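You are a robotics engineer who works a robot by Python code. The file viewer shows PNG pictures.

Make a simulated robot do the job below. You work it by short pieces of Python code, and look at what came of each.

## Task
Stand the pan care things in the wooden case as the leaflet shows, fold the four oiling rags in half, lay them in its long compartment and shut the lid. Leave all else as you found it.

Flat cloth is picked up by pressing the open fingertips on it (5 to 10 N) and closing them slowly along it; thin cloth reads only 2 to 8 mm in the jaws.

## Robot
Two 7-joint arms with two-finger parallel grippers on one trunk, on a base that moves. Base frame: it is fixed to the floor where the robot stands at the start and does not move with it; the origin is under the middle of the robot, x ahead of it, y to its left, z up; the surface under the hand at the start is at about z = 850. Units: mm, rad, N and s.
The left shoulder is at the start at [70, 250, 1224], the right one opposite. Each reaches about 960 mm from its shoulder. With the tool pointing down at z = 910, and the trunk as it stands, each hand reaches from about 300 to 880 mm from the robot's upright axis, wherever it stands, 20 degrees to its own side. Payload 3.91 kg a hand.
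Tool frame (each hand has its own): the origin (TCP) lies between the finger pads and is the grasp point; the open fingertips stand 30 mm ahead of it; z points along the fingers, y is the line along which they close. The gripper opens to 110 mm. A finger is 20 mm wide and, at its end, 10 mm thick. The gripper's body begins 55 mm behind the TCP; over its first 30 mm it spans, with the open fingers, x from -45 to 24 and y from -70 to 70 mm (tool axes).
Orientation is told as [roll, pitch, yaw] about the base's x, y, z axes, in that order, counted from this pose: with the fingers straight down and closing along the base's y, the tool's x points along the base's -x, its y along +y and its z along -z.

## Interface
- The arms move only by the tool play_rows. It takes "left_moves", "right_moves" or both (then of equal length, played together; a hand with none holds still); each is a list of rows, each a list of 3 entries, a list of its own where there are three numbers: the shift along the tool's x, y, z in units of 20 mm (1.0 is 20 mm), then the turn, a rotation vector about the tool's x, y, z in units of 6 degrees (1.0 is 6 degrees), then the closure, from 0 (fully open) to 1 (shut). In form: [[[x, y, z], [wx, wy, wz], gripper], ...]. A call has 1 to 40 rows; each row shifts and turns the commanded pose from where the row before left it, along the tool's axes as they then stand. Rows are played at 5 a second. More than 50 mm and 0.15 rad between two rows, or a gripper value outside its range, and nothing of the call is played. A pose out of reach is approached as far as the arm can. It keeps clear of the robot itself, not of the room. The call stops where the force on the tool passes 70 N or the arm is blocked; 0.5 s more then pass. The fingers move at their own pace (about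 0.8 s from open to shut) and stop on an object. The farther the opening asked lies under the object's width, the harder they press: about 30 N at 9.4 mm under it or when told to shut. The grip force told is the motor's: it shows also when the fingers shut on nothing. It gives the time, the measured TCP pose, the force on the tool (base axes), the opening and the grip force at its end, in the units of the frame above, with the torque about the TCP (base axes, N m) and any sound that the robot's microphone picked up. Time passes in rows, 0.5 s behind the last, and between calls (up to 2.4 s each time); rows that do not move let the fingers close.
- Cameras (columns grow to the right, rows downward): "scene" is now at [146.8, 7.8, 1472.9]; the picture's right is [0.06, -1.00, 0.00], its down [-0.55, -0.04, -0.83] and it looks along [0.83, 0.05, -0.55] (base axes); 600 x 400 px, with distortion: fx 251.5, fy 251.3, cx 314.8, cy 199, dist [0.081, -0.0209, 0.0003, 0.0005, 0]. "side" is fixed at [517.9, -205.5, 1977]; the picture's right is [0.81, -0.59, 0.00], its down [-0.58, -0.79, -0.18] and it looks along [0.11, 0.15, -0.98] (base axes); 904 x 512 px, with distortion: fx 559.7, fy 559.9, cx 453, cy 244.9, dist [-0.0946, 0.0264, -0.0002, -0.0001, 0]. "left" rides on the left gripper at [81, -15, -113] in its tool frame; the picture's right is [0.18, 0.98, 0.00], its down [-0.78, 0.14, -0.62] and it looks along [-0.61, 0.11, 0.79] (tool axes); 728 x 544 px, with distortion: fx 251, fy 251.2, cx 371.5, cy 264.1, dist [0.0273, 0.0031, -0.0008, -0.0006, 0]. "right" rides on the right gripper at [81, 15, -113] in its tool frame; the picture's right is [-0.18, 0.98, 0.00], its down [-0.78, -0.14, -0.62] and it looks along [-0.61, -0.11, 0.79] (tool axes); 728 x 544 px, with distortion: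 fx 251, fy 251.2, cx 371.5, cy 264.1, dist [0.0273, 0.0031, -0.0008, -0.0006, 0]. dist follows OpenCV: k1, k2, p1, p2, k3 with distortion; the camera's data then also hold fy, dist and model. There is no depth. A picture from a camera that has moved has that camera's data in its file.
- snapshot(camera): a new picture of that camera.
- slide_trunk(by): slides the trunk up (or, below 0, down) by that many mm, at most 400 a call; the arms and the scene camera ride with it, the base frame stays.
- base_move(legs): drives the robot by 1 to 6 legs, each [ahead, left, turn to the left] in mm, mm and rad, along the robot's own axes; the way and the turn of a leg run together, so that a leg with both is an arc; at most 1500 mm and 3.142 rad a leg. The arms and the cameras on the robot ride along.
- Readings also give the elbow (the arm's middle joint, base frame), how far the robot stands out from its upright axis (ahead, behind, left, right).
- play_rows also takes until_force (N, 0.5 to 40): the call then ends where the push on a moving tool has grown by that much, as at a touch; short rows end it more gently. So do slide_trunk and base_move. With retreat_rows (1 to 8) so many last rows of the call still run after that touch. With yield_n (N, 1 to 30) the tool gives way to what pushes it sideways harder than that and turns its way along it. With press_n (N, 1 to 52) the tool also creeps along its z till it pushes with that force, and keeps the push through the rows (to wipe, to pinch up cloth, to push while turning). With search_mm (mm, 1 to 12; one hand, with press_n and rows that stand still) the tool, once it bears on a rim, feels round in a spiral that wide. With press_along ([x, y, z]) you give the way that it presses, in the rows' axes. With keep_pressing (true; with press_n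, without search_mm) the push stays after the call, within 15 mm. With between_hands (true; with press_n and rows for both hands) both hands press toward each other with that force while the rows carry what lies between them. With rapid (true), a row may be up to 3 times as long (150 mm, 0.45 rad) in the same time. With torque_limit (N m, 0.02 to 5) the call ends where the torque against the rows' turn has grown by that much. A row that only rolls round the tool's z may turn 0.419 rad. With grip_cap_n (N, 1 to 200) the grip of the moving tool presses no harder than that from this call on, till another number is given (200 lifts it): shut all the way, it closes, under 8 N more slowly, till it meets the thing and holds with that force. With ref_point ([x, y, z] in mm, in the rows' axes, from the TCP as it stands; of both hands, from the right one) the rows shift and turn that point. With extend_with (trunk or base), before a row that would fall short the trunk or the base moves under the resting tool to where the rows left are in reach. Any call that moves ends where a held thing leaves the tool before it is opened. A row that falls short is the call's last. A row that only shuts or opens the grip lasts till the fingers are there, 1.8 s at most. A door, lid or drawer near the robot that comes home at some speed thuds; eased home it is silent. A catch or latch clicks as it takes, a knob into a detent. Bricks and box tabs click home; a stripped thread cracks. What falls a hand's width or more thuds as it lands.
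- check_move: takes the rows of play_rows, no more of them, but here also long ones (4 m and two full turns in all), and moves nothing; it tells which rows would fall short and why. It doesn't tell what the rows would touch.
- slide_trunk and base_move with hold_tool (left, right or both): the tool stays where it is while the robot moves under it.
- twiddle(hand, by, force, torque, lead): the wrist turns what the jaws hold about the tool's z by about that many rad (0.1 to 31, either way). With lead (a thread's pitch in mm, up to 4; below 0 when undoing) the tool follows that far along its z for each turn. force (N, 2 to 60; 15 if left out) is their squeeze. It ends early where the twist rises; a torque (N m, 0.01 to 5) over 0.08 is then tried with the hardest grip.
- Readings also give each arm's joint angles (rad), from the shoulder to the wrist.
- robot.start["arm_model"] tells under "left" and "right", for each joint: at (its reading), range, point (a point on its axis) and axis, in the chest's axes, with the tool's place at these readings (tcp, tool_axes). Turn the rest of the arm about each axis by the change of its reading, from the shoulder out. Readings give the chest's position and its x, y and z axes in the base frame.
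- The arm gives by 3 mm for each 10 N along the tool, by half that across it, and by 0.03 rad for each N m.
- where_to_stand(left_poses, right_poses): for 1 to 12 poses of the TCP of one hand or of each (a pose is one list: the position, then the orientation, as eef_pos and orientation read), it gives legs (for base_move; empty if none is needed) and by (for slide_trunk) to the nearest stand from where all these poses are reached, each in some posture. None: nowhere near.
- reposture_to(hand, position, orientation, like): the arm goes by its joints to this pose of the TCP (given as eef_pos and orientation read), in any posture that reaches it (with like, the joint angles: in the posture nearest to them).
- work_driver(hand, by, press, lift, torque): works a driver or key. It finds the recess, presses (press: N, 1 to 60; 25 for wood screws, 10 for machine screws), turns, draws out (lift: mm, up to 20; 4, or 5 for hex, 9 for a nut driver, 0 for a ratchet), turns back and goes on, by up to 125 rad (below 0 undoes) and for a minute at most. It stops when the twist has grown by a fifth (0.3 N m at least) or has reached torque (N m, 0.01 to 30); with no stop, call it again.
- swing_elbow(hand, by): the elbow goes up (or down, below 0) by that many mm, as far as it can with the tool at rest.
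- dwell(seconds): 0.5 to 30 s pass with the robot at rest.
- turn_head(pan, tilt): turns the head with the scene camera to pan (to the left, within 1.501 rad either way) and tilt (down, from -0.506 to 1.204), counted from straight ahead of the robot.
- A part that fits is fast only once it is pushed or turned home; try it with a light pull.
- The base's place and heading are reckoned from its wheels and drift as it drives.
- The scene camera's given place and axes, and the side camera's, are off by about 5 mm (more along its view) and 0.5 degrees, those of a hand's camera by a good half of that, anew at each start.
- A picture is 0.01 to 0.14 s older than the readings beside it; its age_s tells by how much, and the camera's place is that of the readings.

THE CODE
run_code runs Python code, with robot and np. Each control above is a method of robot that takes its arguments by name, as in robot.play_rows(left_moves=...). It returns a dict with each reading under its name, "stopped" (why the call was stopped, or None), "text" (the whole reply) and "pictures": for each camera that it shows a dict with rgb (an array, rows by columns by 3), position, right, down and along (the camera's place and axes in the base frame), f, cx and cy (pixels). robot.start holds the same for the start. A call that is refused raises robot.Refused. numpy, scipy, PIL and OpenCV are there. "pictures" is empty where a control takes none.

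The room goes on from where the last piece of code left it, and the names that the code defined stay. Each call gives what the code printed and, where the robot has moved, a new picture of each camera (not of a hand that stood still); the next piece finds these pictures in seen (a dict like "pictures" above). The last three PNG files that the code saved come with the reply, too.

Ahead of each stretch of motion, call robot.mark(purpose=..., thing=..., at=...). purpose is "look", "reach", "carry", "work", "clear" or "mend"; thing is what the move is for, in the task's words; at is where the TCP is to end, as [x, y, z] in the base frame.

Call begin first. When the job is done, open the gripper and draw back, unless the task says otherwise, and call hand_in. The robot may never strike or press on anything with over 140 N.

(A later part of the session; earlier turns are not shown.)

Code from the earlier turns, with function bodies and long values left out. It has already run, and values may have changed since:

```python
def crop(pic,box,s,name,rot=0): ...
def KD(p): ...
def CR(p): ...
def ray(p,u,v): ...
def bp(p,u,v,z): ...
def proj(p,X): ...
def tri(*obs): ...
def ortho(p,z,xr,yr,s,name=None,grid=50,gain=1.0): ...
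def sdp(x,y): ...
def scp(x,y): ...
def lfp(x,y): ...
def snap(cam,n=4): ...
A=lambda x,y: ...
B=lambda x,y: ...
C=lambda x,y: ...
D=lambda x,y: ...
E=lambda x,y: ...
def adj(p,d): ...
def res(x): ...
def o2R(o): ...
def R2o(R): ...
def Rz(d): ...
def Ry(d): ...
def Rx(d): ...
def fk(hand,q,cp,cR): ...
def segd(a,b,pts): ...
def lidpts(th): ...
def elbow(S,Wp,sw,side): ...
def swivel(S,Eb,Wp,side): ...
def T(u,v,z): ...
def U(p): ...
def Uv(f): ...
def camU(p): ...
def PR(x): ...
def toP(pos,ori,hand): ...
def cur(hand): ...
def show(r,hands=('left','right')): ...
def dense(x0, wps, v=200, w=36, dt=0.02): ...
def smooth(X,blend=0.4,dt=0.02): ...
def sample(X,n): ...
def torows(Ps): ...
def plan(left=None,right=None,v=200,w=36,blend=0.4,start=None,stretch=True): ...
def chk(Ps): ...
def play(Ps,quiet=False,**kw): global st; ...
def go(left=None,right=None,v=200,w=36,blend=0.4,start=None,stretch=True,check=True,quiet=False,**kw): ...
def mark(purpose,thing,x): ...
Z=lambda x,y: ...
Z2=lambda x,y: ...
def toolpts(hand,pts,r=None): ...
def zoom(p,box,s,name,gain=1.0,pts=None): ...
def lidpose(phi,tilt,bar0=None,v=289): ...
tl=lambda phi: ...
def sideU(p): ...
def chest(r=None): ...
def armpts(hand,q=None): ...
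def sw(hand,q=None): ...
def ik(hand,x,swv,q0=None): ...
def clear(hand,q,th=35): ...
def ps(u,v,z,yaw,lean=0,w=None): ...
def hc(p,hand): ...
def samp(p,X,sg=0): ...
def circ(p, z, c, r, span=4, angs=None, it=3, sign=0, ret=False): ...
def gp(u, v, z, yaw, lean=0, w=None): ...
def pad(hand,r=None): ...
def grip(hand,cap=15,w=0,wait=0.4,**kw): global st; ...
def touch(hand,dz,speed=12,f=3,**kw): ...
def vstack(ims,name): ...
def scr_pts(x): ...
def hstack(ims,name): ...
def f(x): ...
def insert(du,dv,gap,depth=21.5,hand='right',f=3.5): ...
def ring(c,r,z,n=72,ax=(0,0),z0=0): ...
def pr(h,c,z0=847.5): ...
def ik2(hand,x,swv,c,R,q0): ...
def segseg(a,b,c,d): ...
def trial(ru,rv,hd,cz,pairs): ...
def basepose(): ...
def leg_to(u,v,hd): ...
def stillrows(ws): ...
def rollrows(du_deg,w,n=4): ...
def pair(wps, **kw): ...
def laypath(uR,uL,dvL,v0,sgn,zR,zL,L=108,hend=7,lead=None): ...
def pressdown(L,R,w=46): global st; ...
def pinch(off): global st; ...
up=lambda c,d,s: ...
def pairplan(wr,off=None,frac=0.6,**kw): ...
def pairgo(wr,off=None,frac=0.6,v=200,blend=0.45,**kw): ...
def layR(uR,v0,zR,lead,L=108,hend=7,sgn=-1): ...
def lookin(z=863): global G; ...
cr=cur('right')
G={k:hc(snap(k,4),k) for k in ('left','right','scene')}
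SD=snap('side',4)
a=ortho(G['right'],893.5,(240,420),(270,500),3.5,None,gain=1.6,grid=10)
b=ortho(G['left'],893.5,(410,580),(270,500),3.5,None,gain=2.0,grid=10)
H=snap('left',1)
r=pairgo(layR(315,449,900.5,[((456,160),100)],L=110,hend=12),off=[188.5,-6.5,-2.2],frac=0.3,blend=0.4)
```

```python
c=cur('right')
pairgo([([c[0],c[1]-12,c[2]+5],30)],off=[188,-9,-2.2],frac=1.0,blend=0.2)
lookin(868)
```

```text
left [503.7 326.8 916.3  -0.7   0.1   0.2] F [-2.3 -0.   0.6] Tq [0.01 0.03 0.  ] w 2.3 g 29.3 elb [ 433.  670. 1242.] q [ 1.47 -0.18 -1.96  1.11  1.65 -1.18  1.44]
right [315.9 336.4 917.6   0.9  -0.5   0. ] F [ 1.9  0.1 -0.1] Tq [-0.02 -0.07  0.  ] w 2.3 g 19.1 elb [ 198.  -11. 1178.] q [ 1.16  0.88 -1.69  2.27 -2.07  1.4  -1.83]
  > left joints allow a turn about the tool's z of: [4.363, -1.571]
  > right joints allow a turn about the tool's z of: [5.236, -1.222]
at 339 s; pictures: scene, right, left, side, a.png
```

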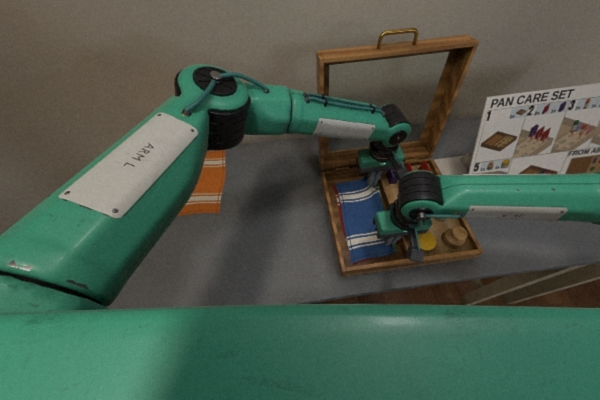

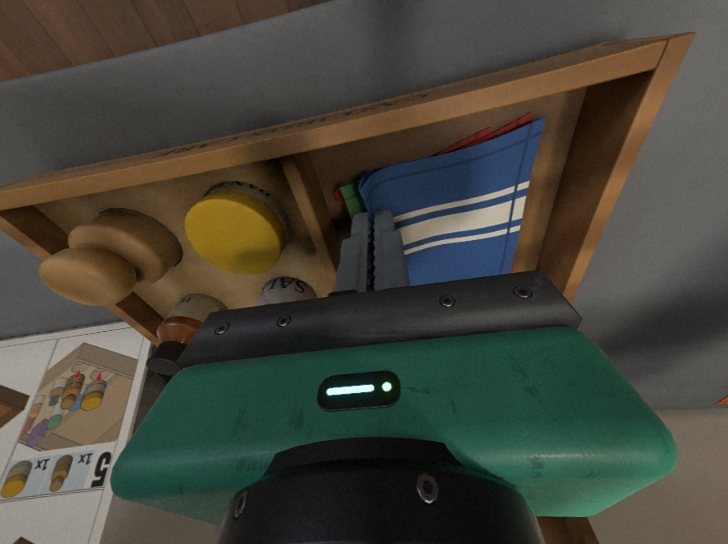

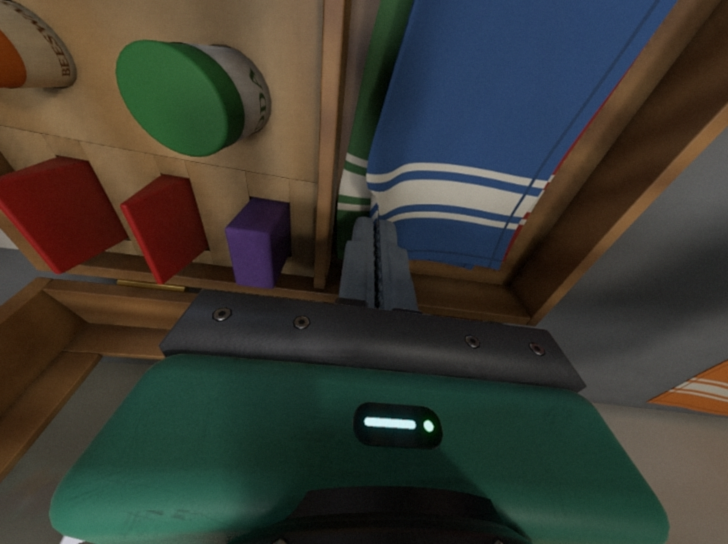

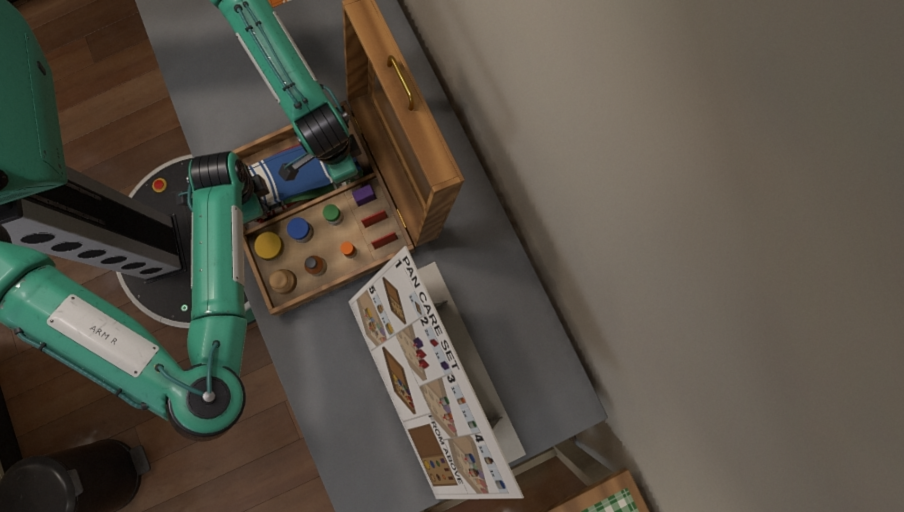

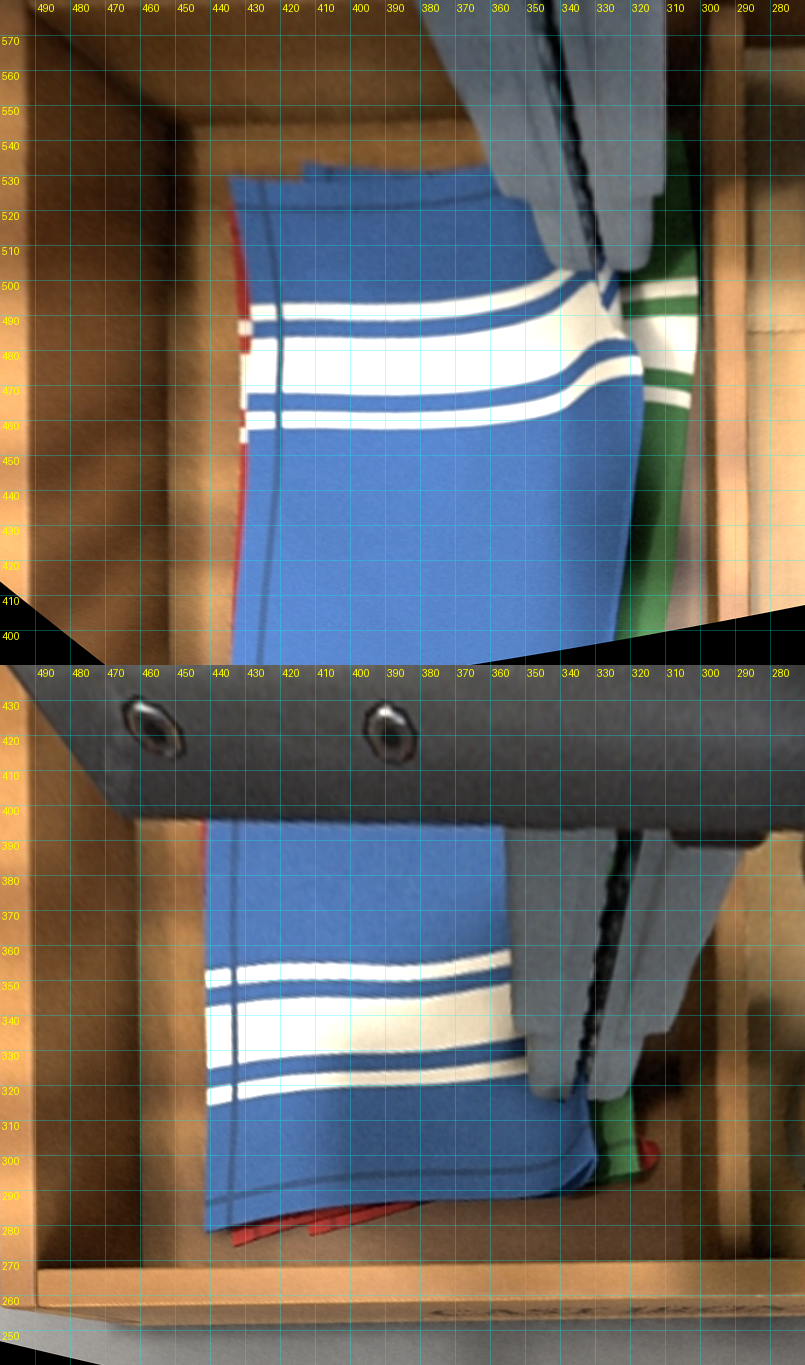

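```python
mark("clear","blue oiling rag",[315,500,1010])
go(left=[[None]*6+[16]],right=[[None]*6+[16]],blend=0.1,check=False,quiet=True)
c=cur('right')
r=pairgo([([c[0],c[1]-4,c[2]],35),([c[0],c[1]-4,c[2]+35],80),([c[0],c[1]+75,c[2]+92,None,None,None,32],130)],blend=0.4)
lookin(870)
zoom(G['right'],(250,90,470,230),6,'b.png',2.2)
```

```text
left [ 503.4  403.7 1007.5   -0.6   -0.1    0.1] F [-0.  -0.3  0.4] Tq [ 0.04 -0.01  0.  ] w 32.5 g 0.0 elb [ 457.  758. 1312.] q [ 1.65  0.05 -1.9   1.45  1.68 -1.25  1.51]
right [ 315.7  413.1 1009.4    1.1   -0.2    0. ] F [-0.3  0.3 -0.2] Tq [-0.04 -0.04  0.  ] w 30.6 g 0.1 elb [ 273.   42. 1201.] q [ 1.3   0.67 -1.58  2.33 -1.86  1.57 -1.62]
  > left joints allow a turn about the tool's z of: [4.363, -1.92]
  > right joints allow a turn about the tool's z of: [4.712, -1.396]
at 343 s; pictures: scene, right, left, side, a.png, b.png
```

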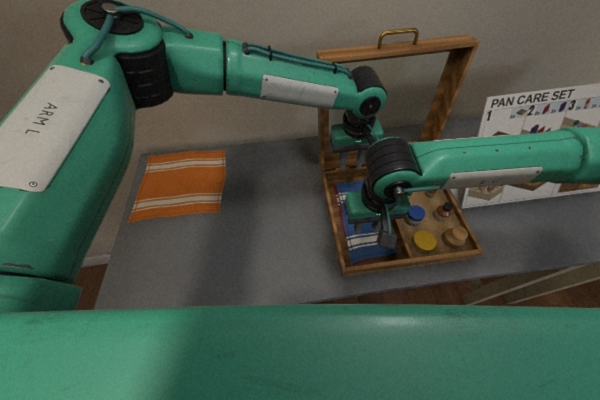

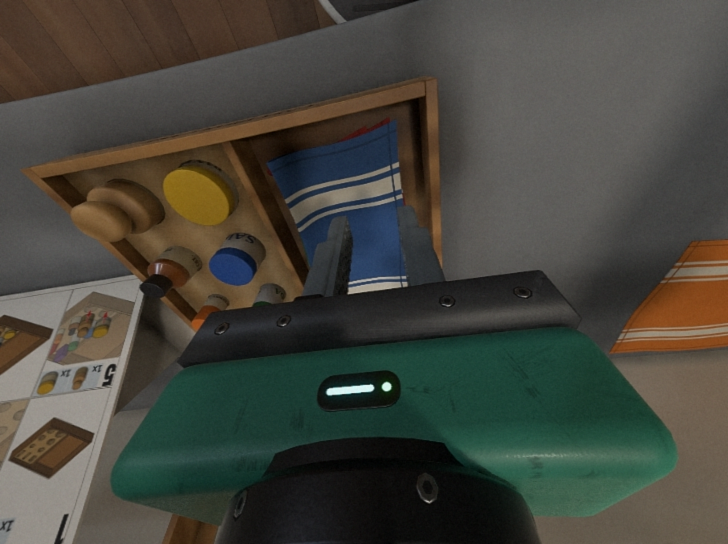

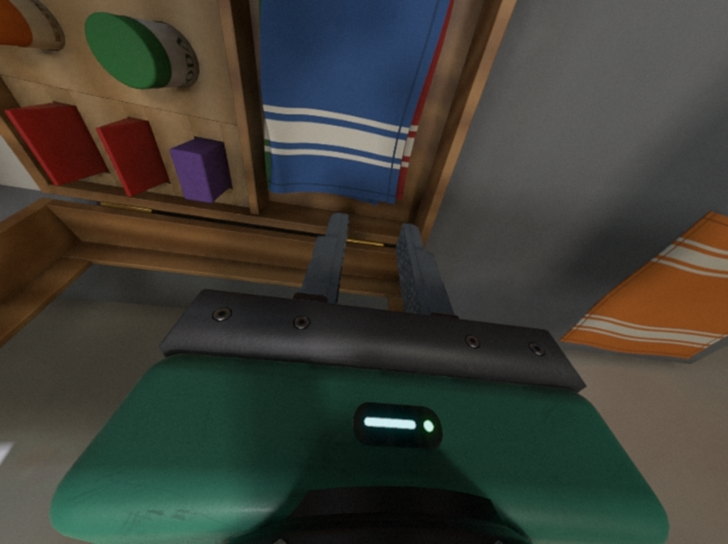

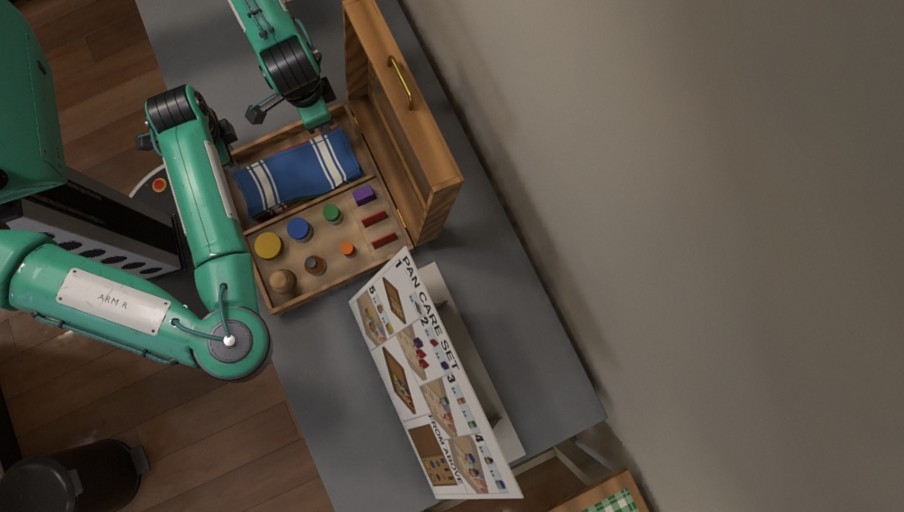

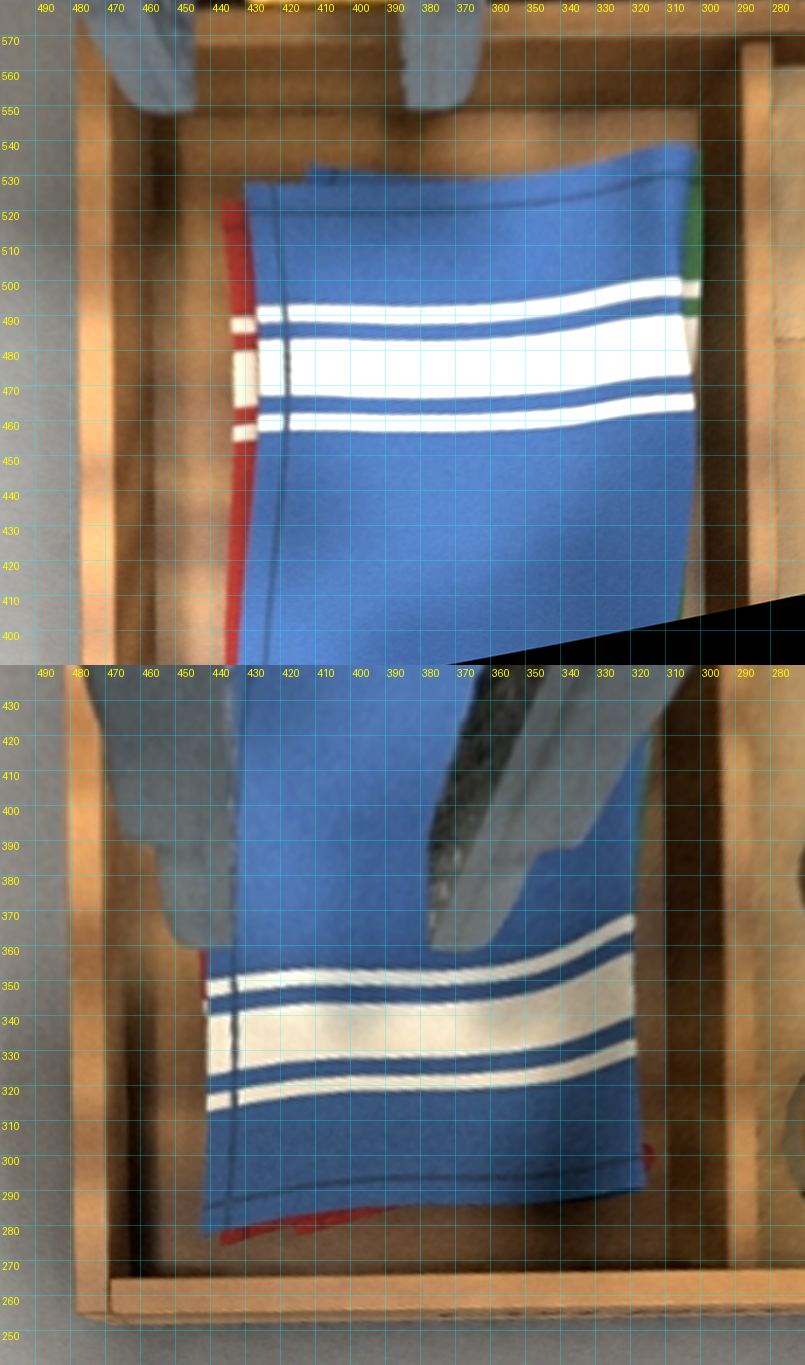

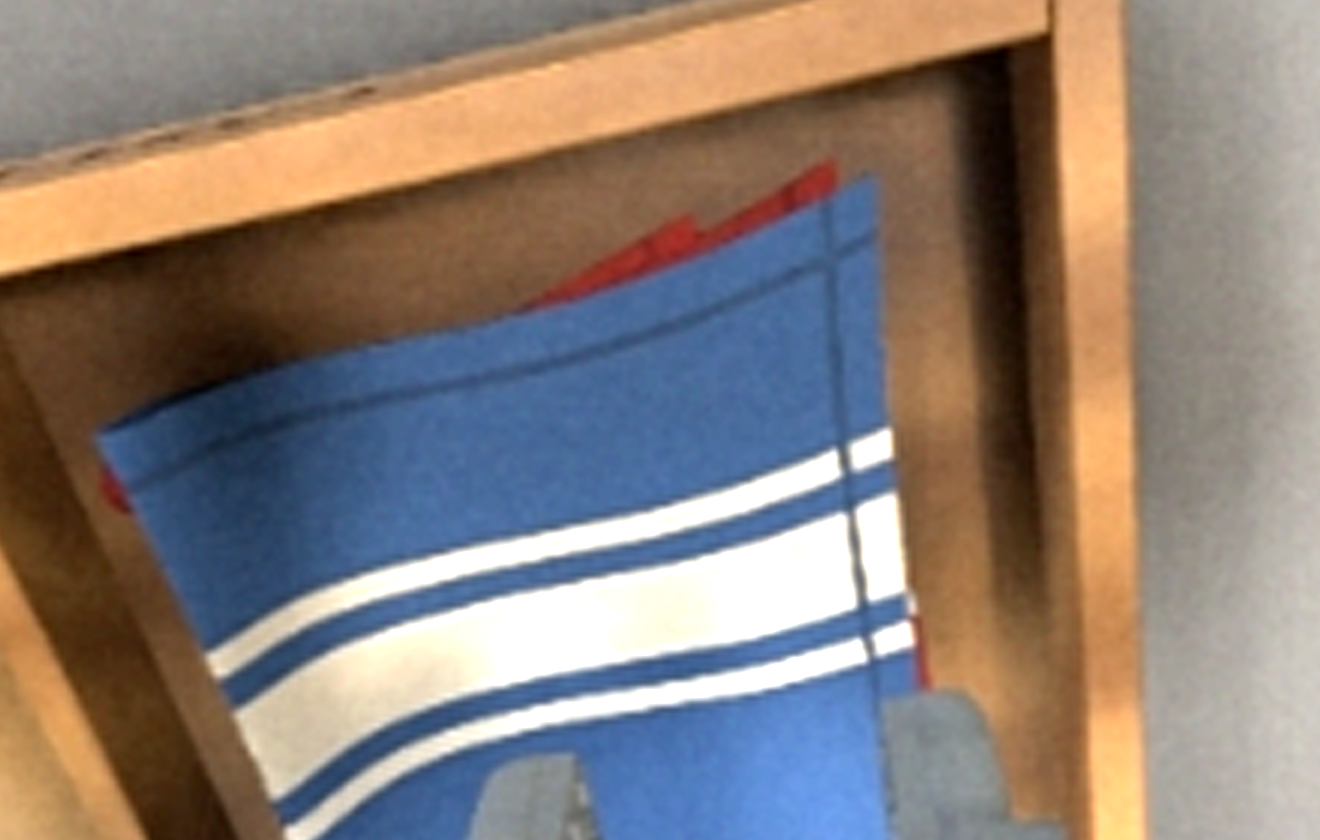

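```python
print(cur('left'),cur('right'),basepose())
from PIL import Image
p=robot.snapshot(camera='side')
Image.fromarray(p['pictures']['side']['rgb']).resize((1808,1024),Image.LANCZOS).save('side.png')
```

```text
[ 503.425  403.659 1007.5     -0.63    -0.116    0.119   32.   ] [ 315.686  413.07  1009.4      1.089   -0.172    0.006   32.   ] [-42.313 573.833  -7.615]
at 343 s; pictures: side.png
```

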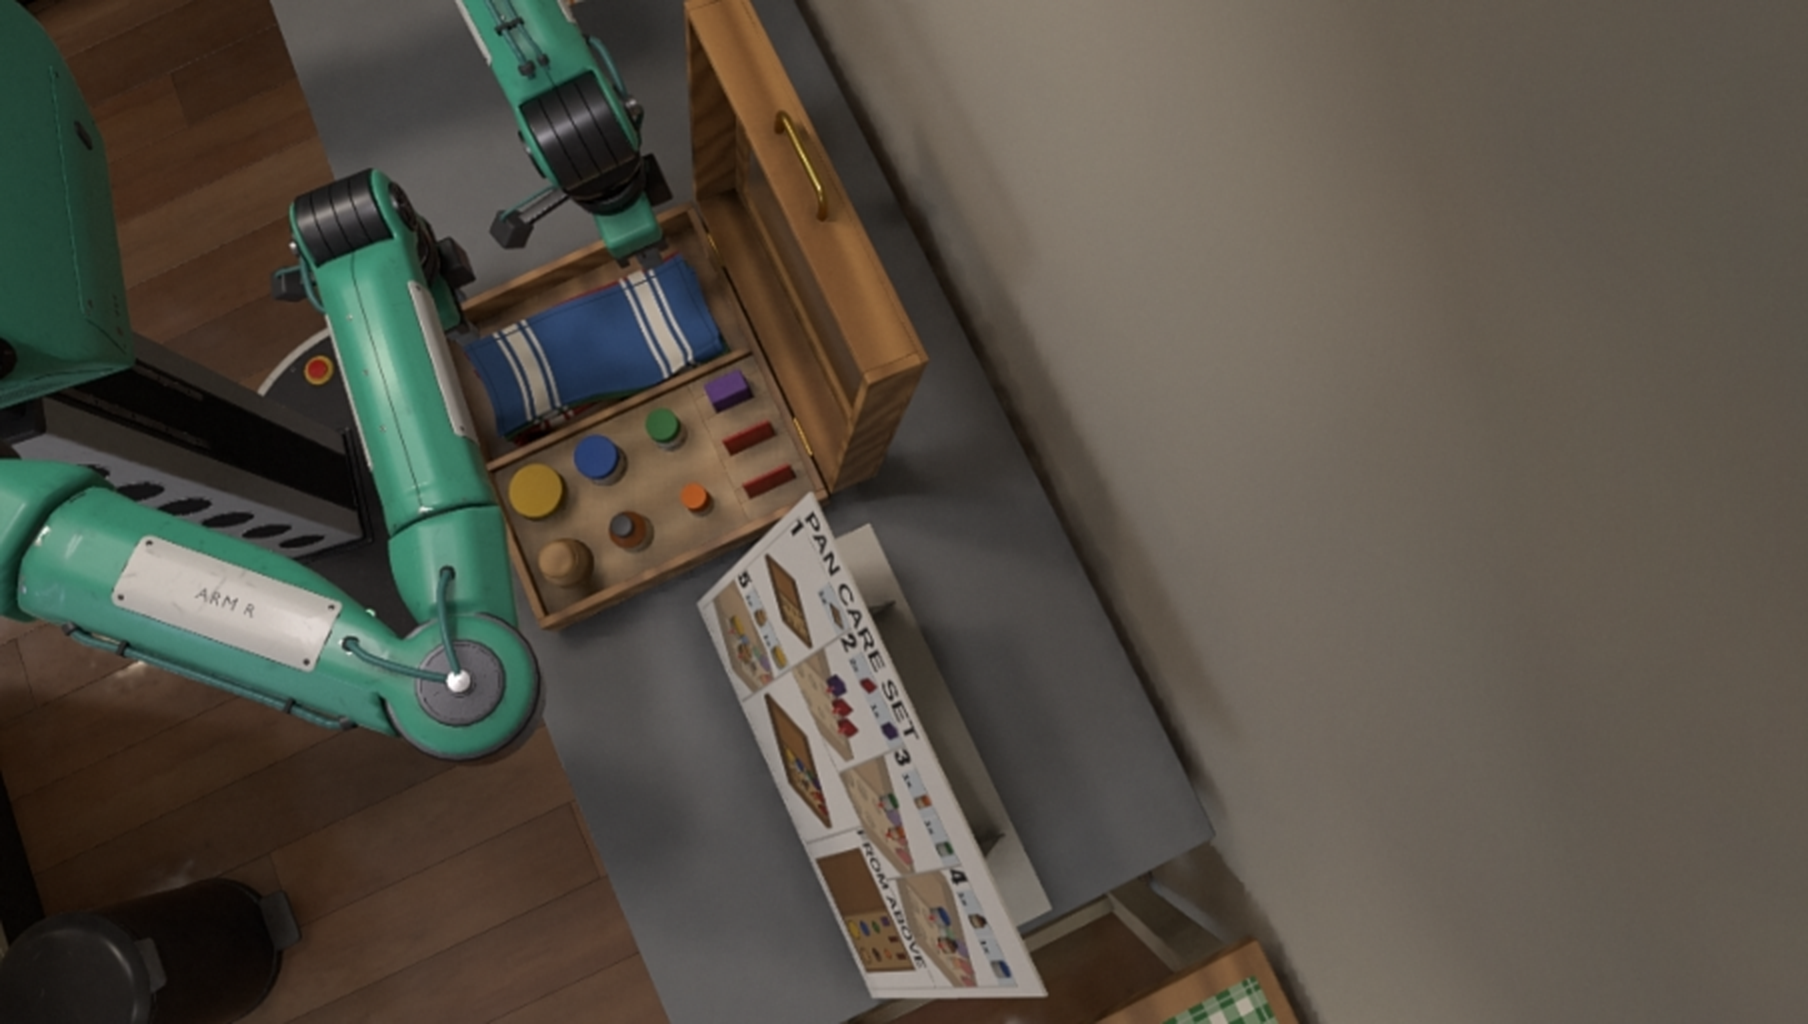

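```python
S=snap('scene',3)
Image.fromarray(S['rgb']).resize((1500,1000),Image.LANCZOS).save('s.png')
ortho(hc(S,'scene'),851,(230,820),(450,1100),1.5,'o.png',gain=1.4)
```

```text
at 343 s; pictures: s.png, o.png
```

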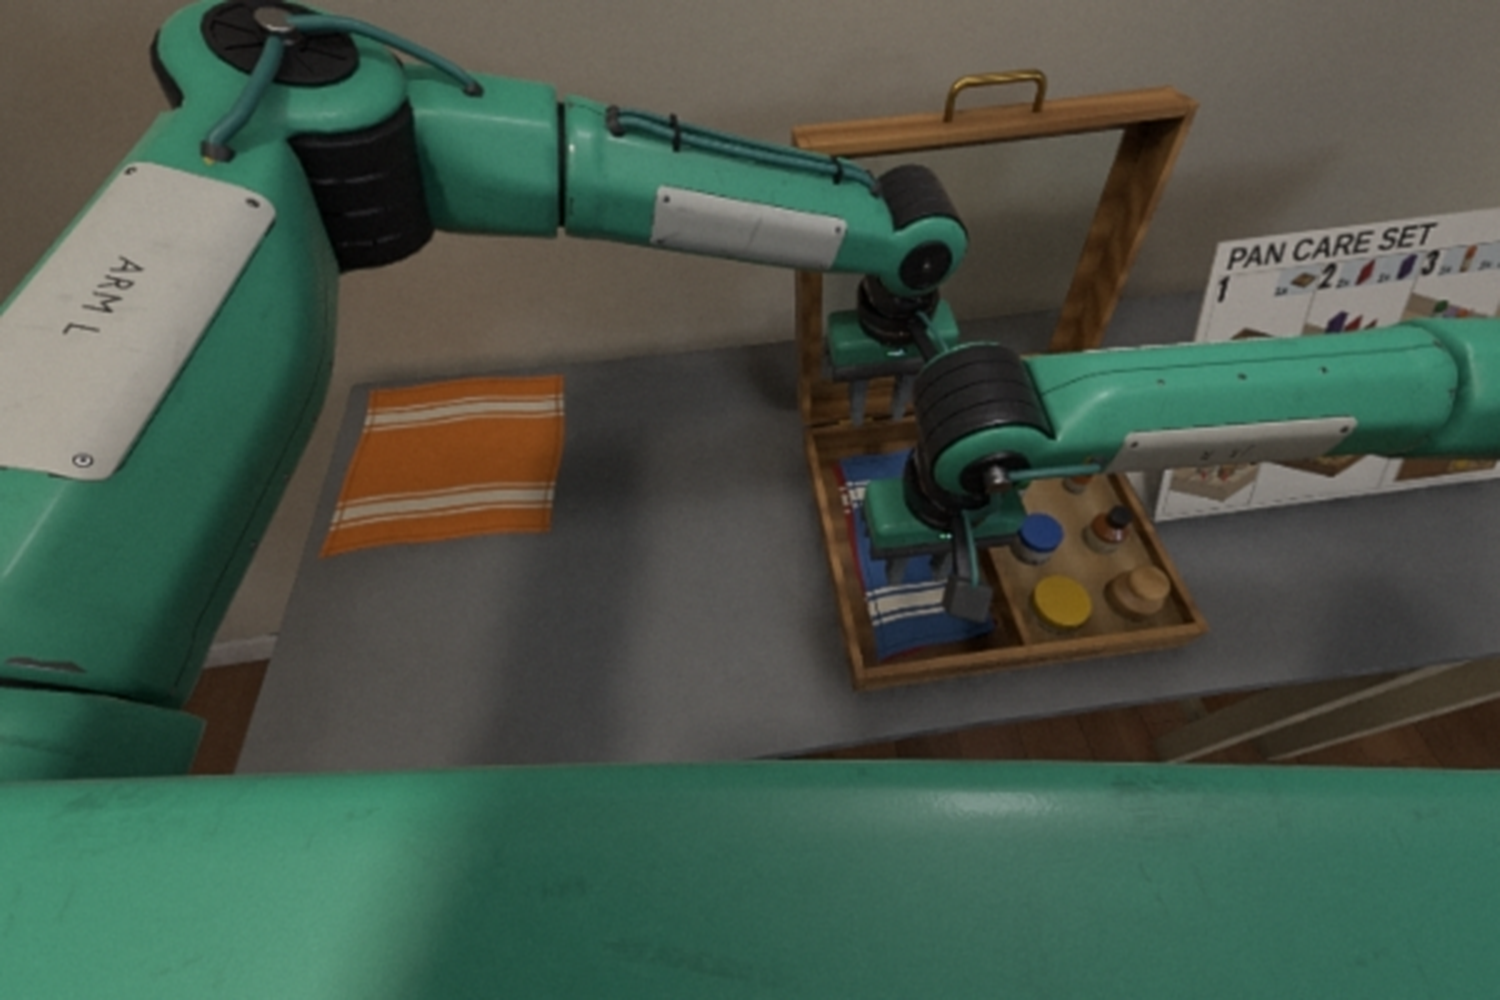

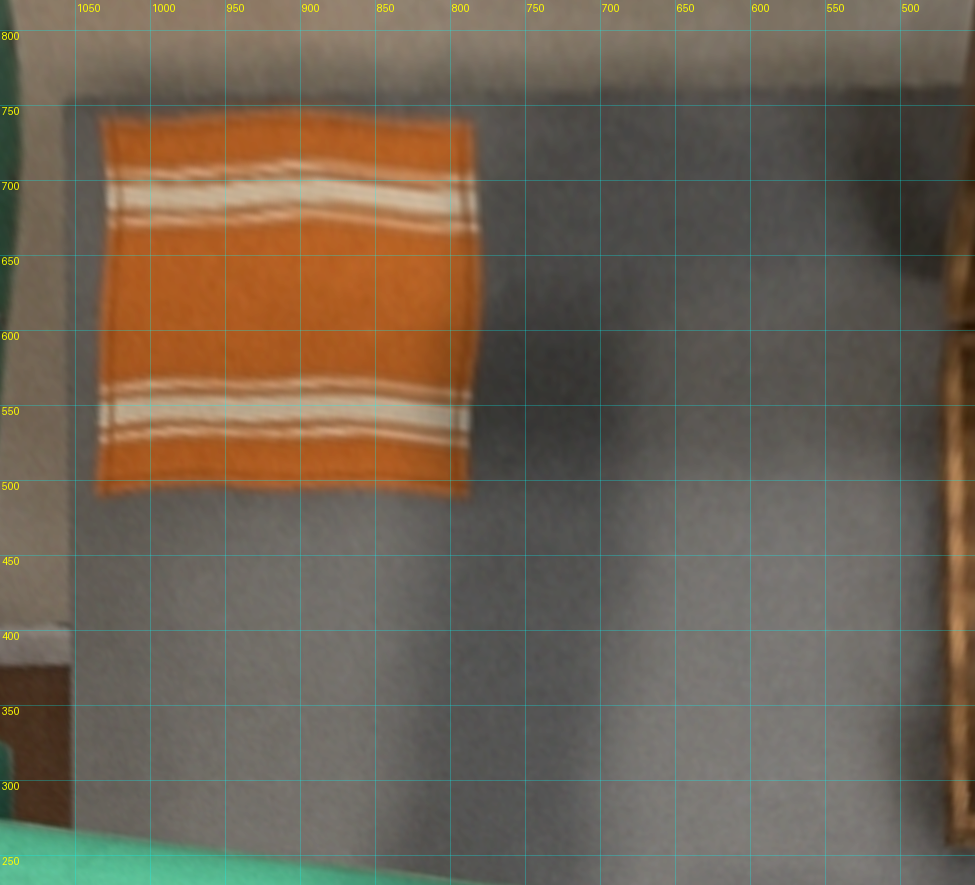

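```python
mark('reach','orange oiling rag',[717,902,885])
r=robot.base_move(legs=[leg_to(-44,768,-8)]); st=r; show(r)
print(basepose(),cur('left'),cur('right'))
Ps=plan(left=[([590,760,1000,-0.5,0,0,46],200),([705,890,945],170),([717,902,920],90)],right=[([400,770,1000,0.7,0,0,46],200),([513,904,945],170),([525,916,920],90)],blend=0.5)
print(chk(Ps))
```

```text
left [ 499.8  592.9 1007.4   -0.6   -0.1   -0.3] F [-0.2 -0.4  0.7] Tq [ 0.05 -0.03  0.01] w 32.5 g 0.1 elb [ 456.  948. 1311.] q [ 1.65  0.05 -1.9   1.45  1.68 -1.25  1.51]
right [ 312.5  603.4 1009.4    1.1   -0.2   -0.5] F [0.1 0.  0. ] Tq [-0.01  0.02  0.01] w 30.6 g 0.1 elb [ 267.  233. 1201.] q [ 1.3   0.67 -1.58  2.33 -1.85  1.57 -1.62]
[-47.189 767.239  -8.131] [ 499.832  592.93  1007.4     -0.574   -0.112   -0.282   32.   ] [ 312.499  603.435 1009.4      1.087   -0.18    -0.452   32.   ]
every row is in reach
at 345 s; pictures: scene, right, left, side
```

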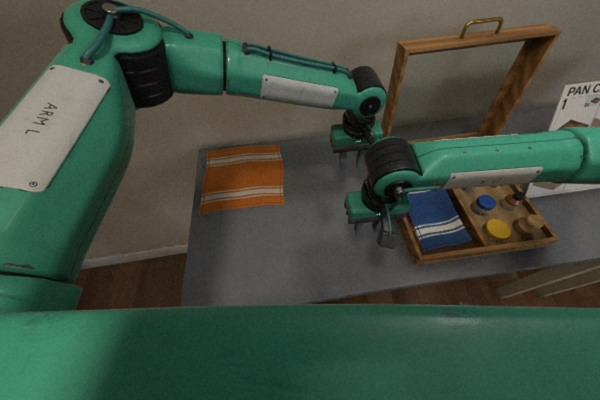

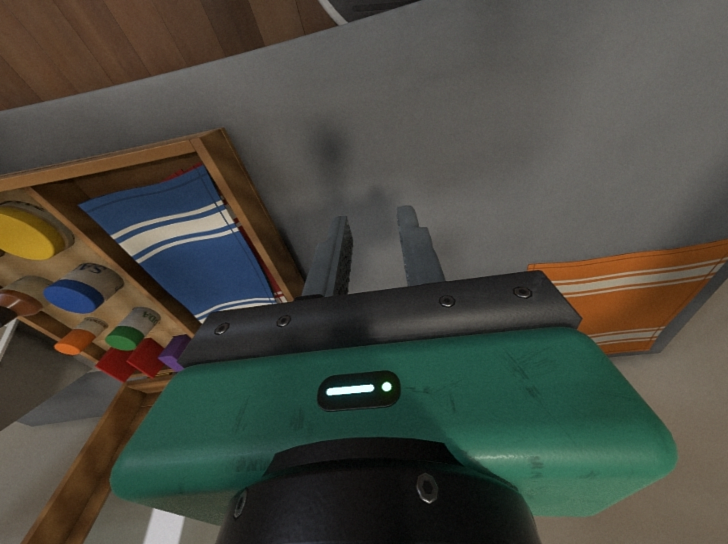

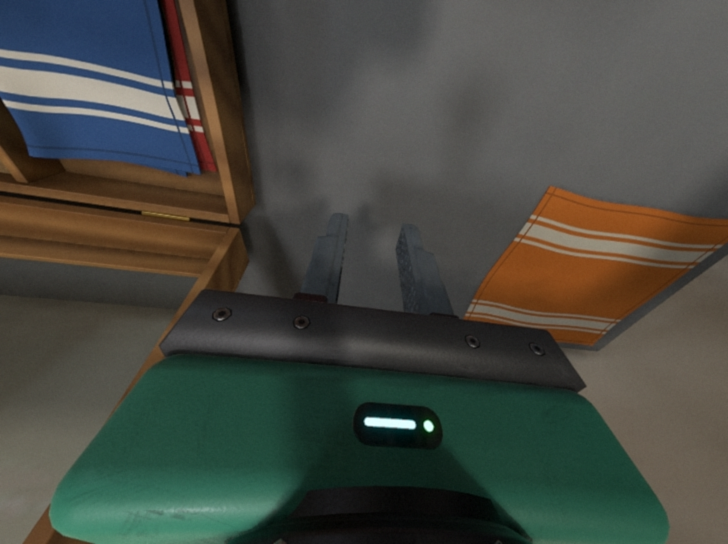

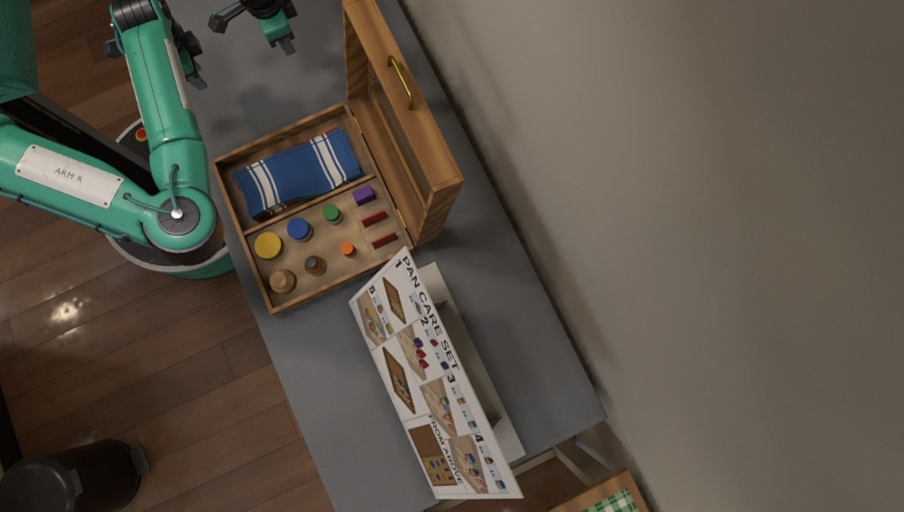

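```python
G={k:hc(snap(k,3),k) for k in ('left','right','scene')}
hstack([ortho(G[k],851,(460,800),(750,1080),1.8,None,gain=1.4,grid=20) for k in ('left','right','scene')],'a.png')
```

```text
at 345 s; pictures: a.png
```

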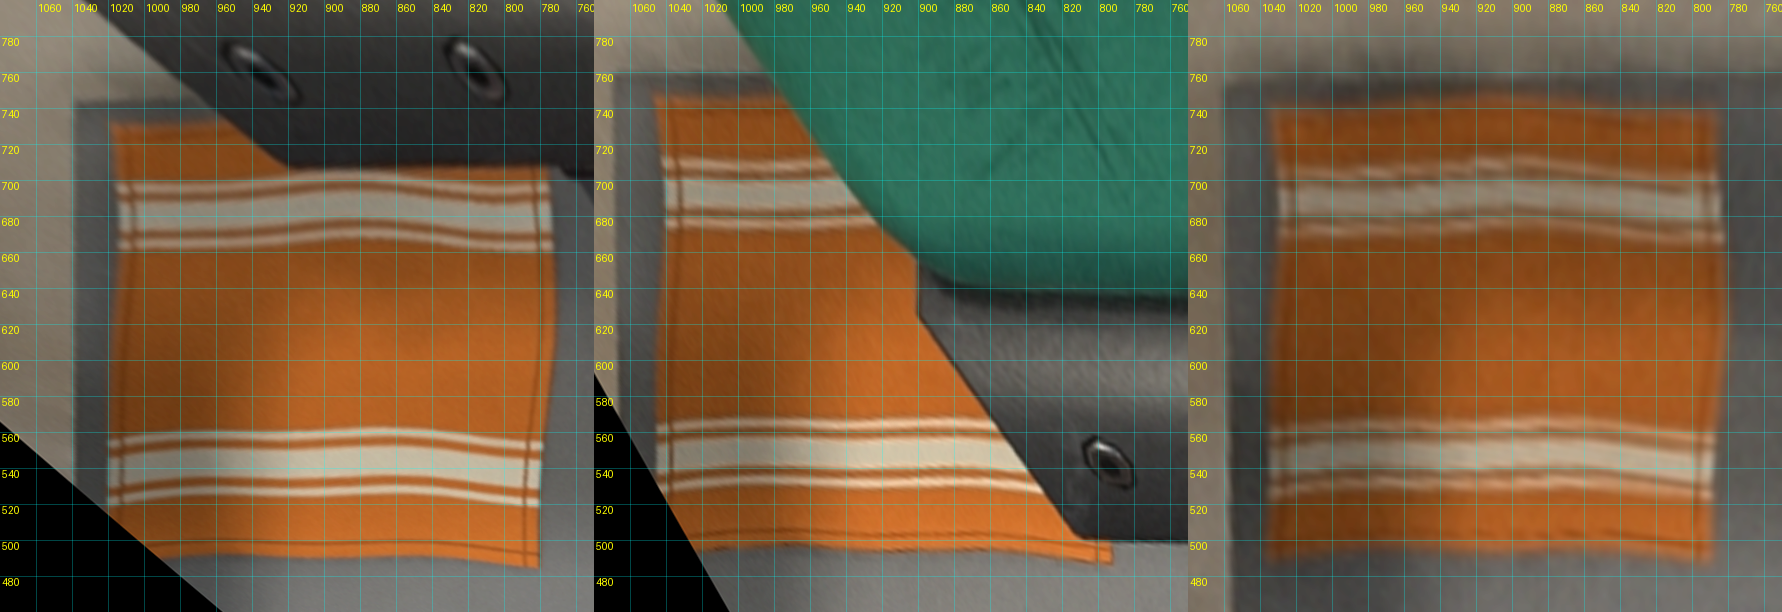

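```python
Ps=plan(left=[([590,760,1000,-0.5,0,0,46],200),([700,890,945],170),([712,901,920],90)],right=[([400,770,1000,0.7,0,0,46],200),([512,904,945],170),([524,918,920],90)],blend=0.5)
c=chk(Ps); print(c)
if c.startswith('every row'):
    play(Ps)
    G={k:hc(snap(k,3),k) for k in ('left','right')}
    a=ortho(G['left'],851,(620,780),(750,1070),4,None,gain=1.5,grid=10)
    b=ortho(G['right'],851,(460,600),(750,1070),4,None,gain=1.5,grid=10)
    vstack([a,b],'a.png')
```

```text
every row is in reach
left [712.3 901.3 919.5  -0.7  -0.2   0.1] F [-0.6 -0.3  0.3] Tq [ 0.03 -0.07  0.  ] w 44.8 g 0.0 elb [ 442. 1122. 1251.] q [ 1.49  0.49 -1.93  1.1   1.69 -1.17  0.75]
right [524.2 917.8 919.9   0.8  -0.1  -0.1] F [-0.1  0.6  0.2] Tq [-0.09  0.    0.  ] w 45.6 g 0.1 elb [ 364.  581. 1164.] q [ 1.24 -0.26 -1.62  1.04 -1.87  1.43 -1.95]
  > left joints allow a turn about the tool's z of: [3.665, -2.269]
  > right joints allow a turn about the tool's z of: [4.712, -1.047]
at 349 s; pictures: scene, right, left, side, a.png
```

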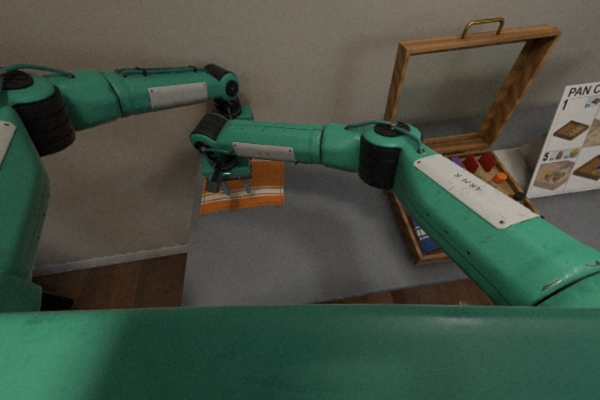

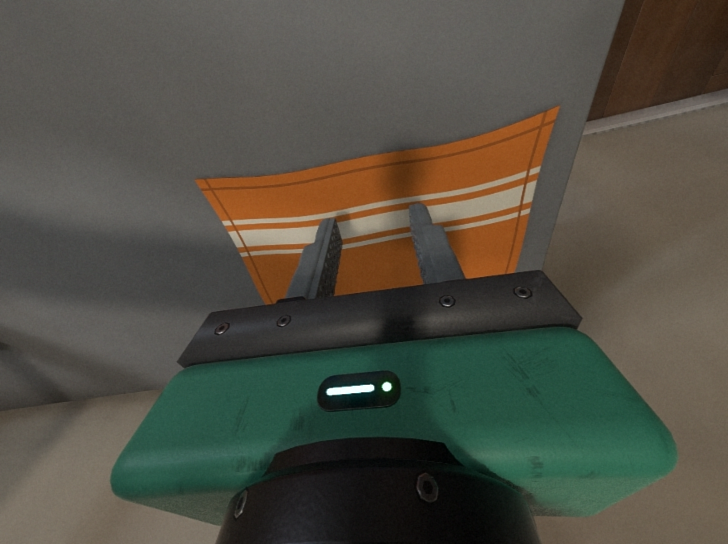

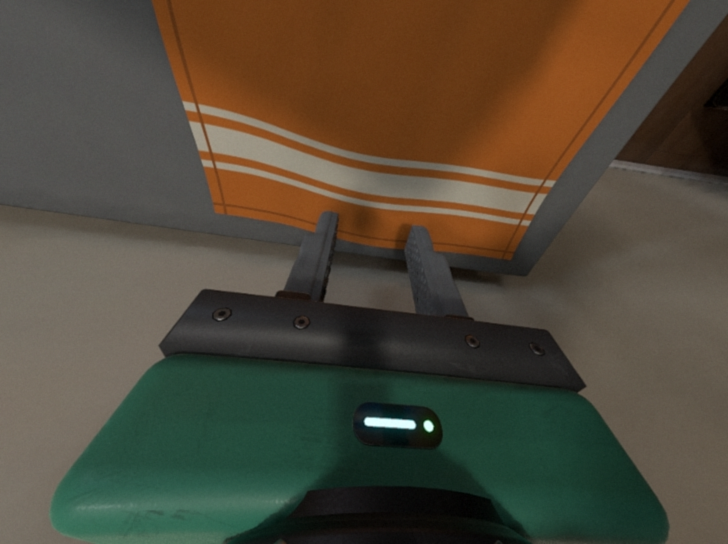

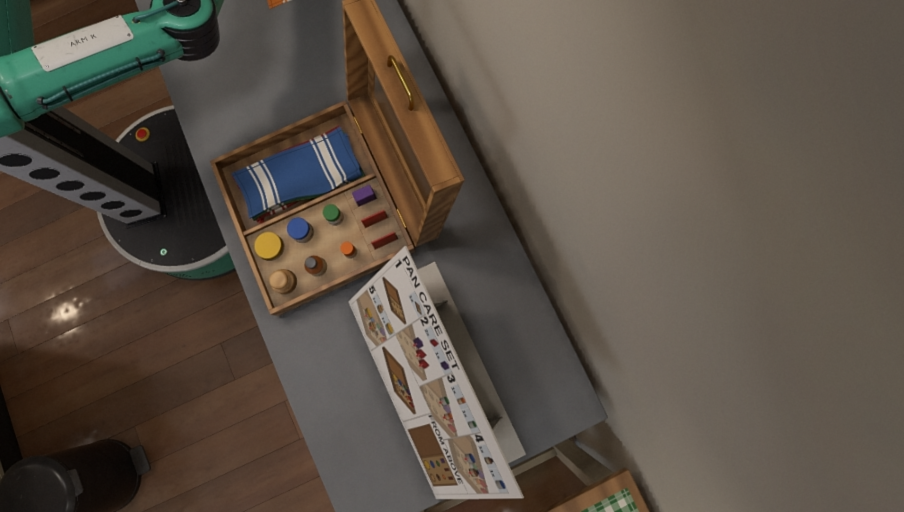

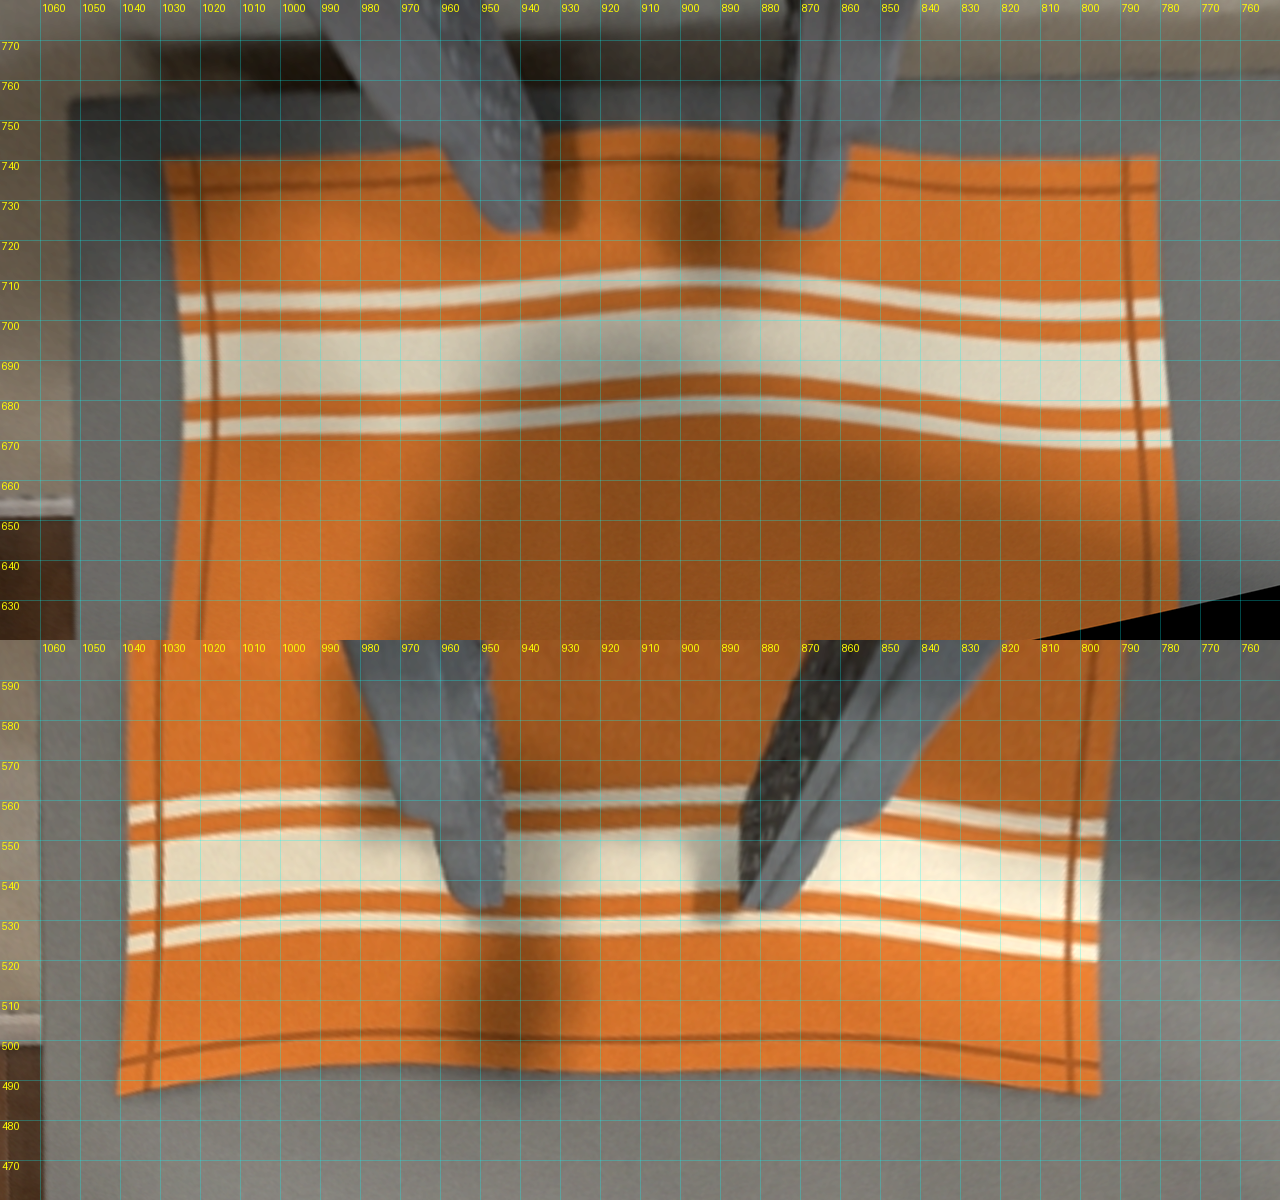

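```python
off=pressdown([716,909.3,885,-0.55,0,0],[524,922.8,886,0.8,0,0])
mark('work','orange oiling rag',[716,909,881])
pinch(off)
```

```text
left [716.8 909.2 878.9  -0.4   0.   -0.3] F [-0.6  0.4  9.4] Tq [ 0.14 -0.12 -0.01] w 44.8 g 0.0 elb [ 442. 1109. 1227.] q [ 1.42  0.45 -1.94  1.01  1.7  -1.13  0.69]
right [524.1 923.5 880.6   0.7  -0.1   0. ] F [ 0.4 -1.   6.9] Tq [-0.12  0.02  0.  ] w 45.6 g 0.2 elb [ 354.  597. 1146.] q [ 1.19 -0.3  -1.65  0.94 -1.89  1.38 -1.99]
  > left_mean force: [0.14, 0.16, 4.22]
  > right_mean force: [-0.15, -0.33, 4.28]
  > left joints allow a turn about the tool's z of: [3.665, -2.269]
  > right joints allow a turn about the tool's z of: [4.189, -0.873]
left F [-0.2  0.7  9. ] load offset mm 9.4
right F [ 0.6 -1.1  7. ] load offset mm -9.7
left [716.2 908.6 879.   -0.3   0.2  -0.2] F [-2.9  0.9  6.7] Tq [ 0.05 -0.02  0.01] w 5.1 g 4.2 elb [ 442. 1109. 1225.] q [ 1.42  0.45 -1.94  1.01  1.69 -1.13  0.69]
right [525.  924.5 880.6   0.8   0.2   0. ] F [0.2 1.1 8.3] Tq [ 0.01 -0.01  0.  ] w 6.5 g 23.2 elb [ 354.  598. 1146.] q [ 1.19 -0.31 -1.65  0.93 -1.88  1.38 -2.  ]
  > left_mean force: [-1.84, 0.71, 7.47]
  > right_mean force: [0.96, 0.67, 7.49]
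  > left joints allow a turn about the tool's z of: [3.665, -2.269]
  > right joints allow a turn about the tool's z of: [4.189, -0.873]
at 361 s; pictures: scene, right, left, side
```

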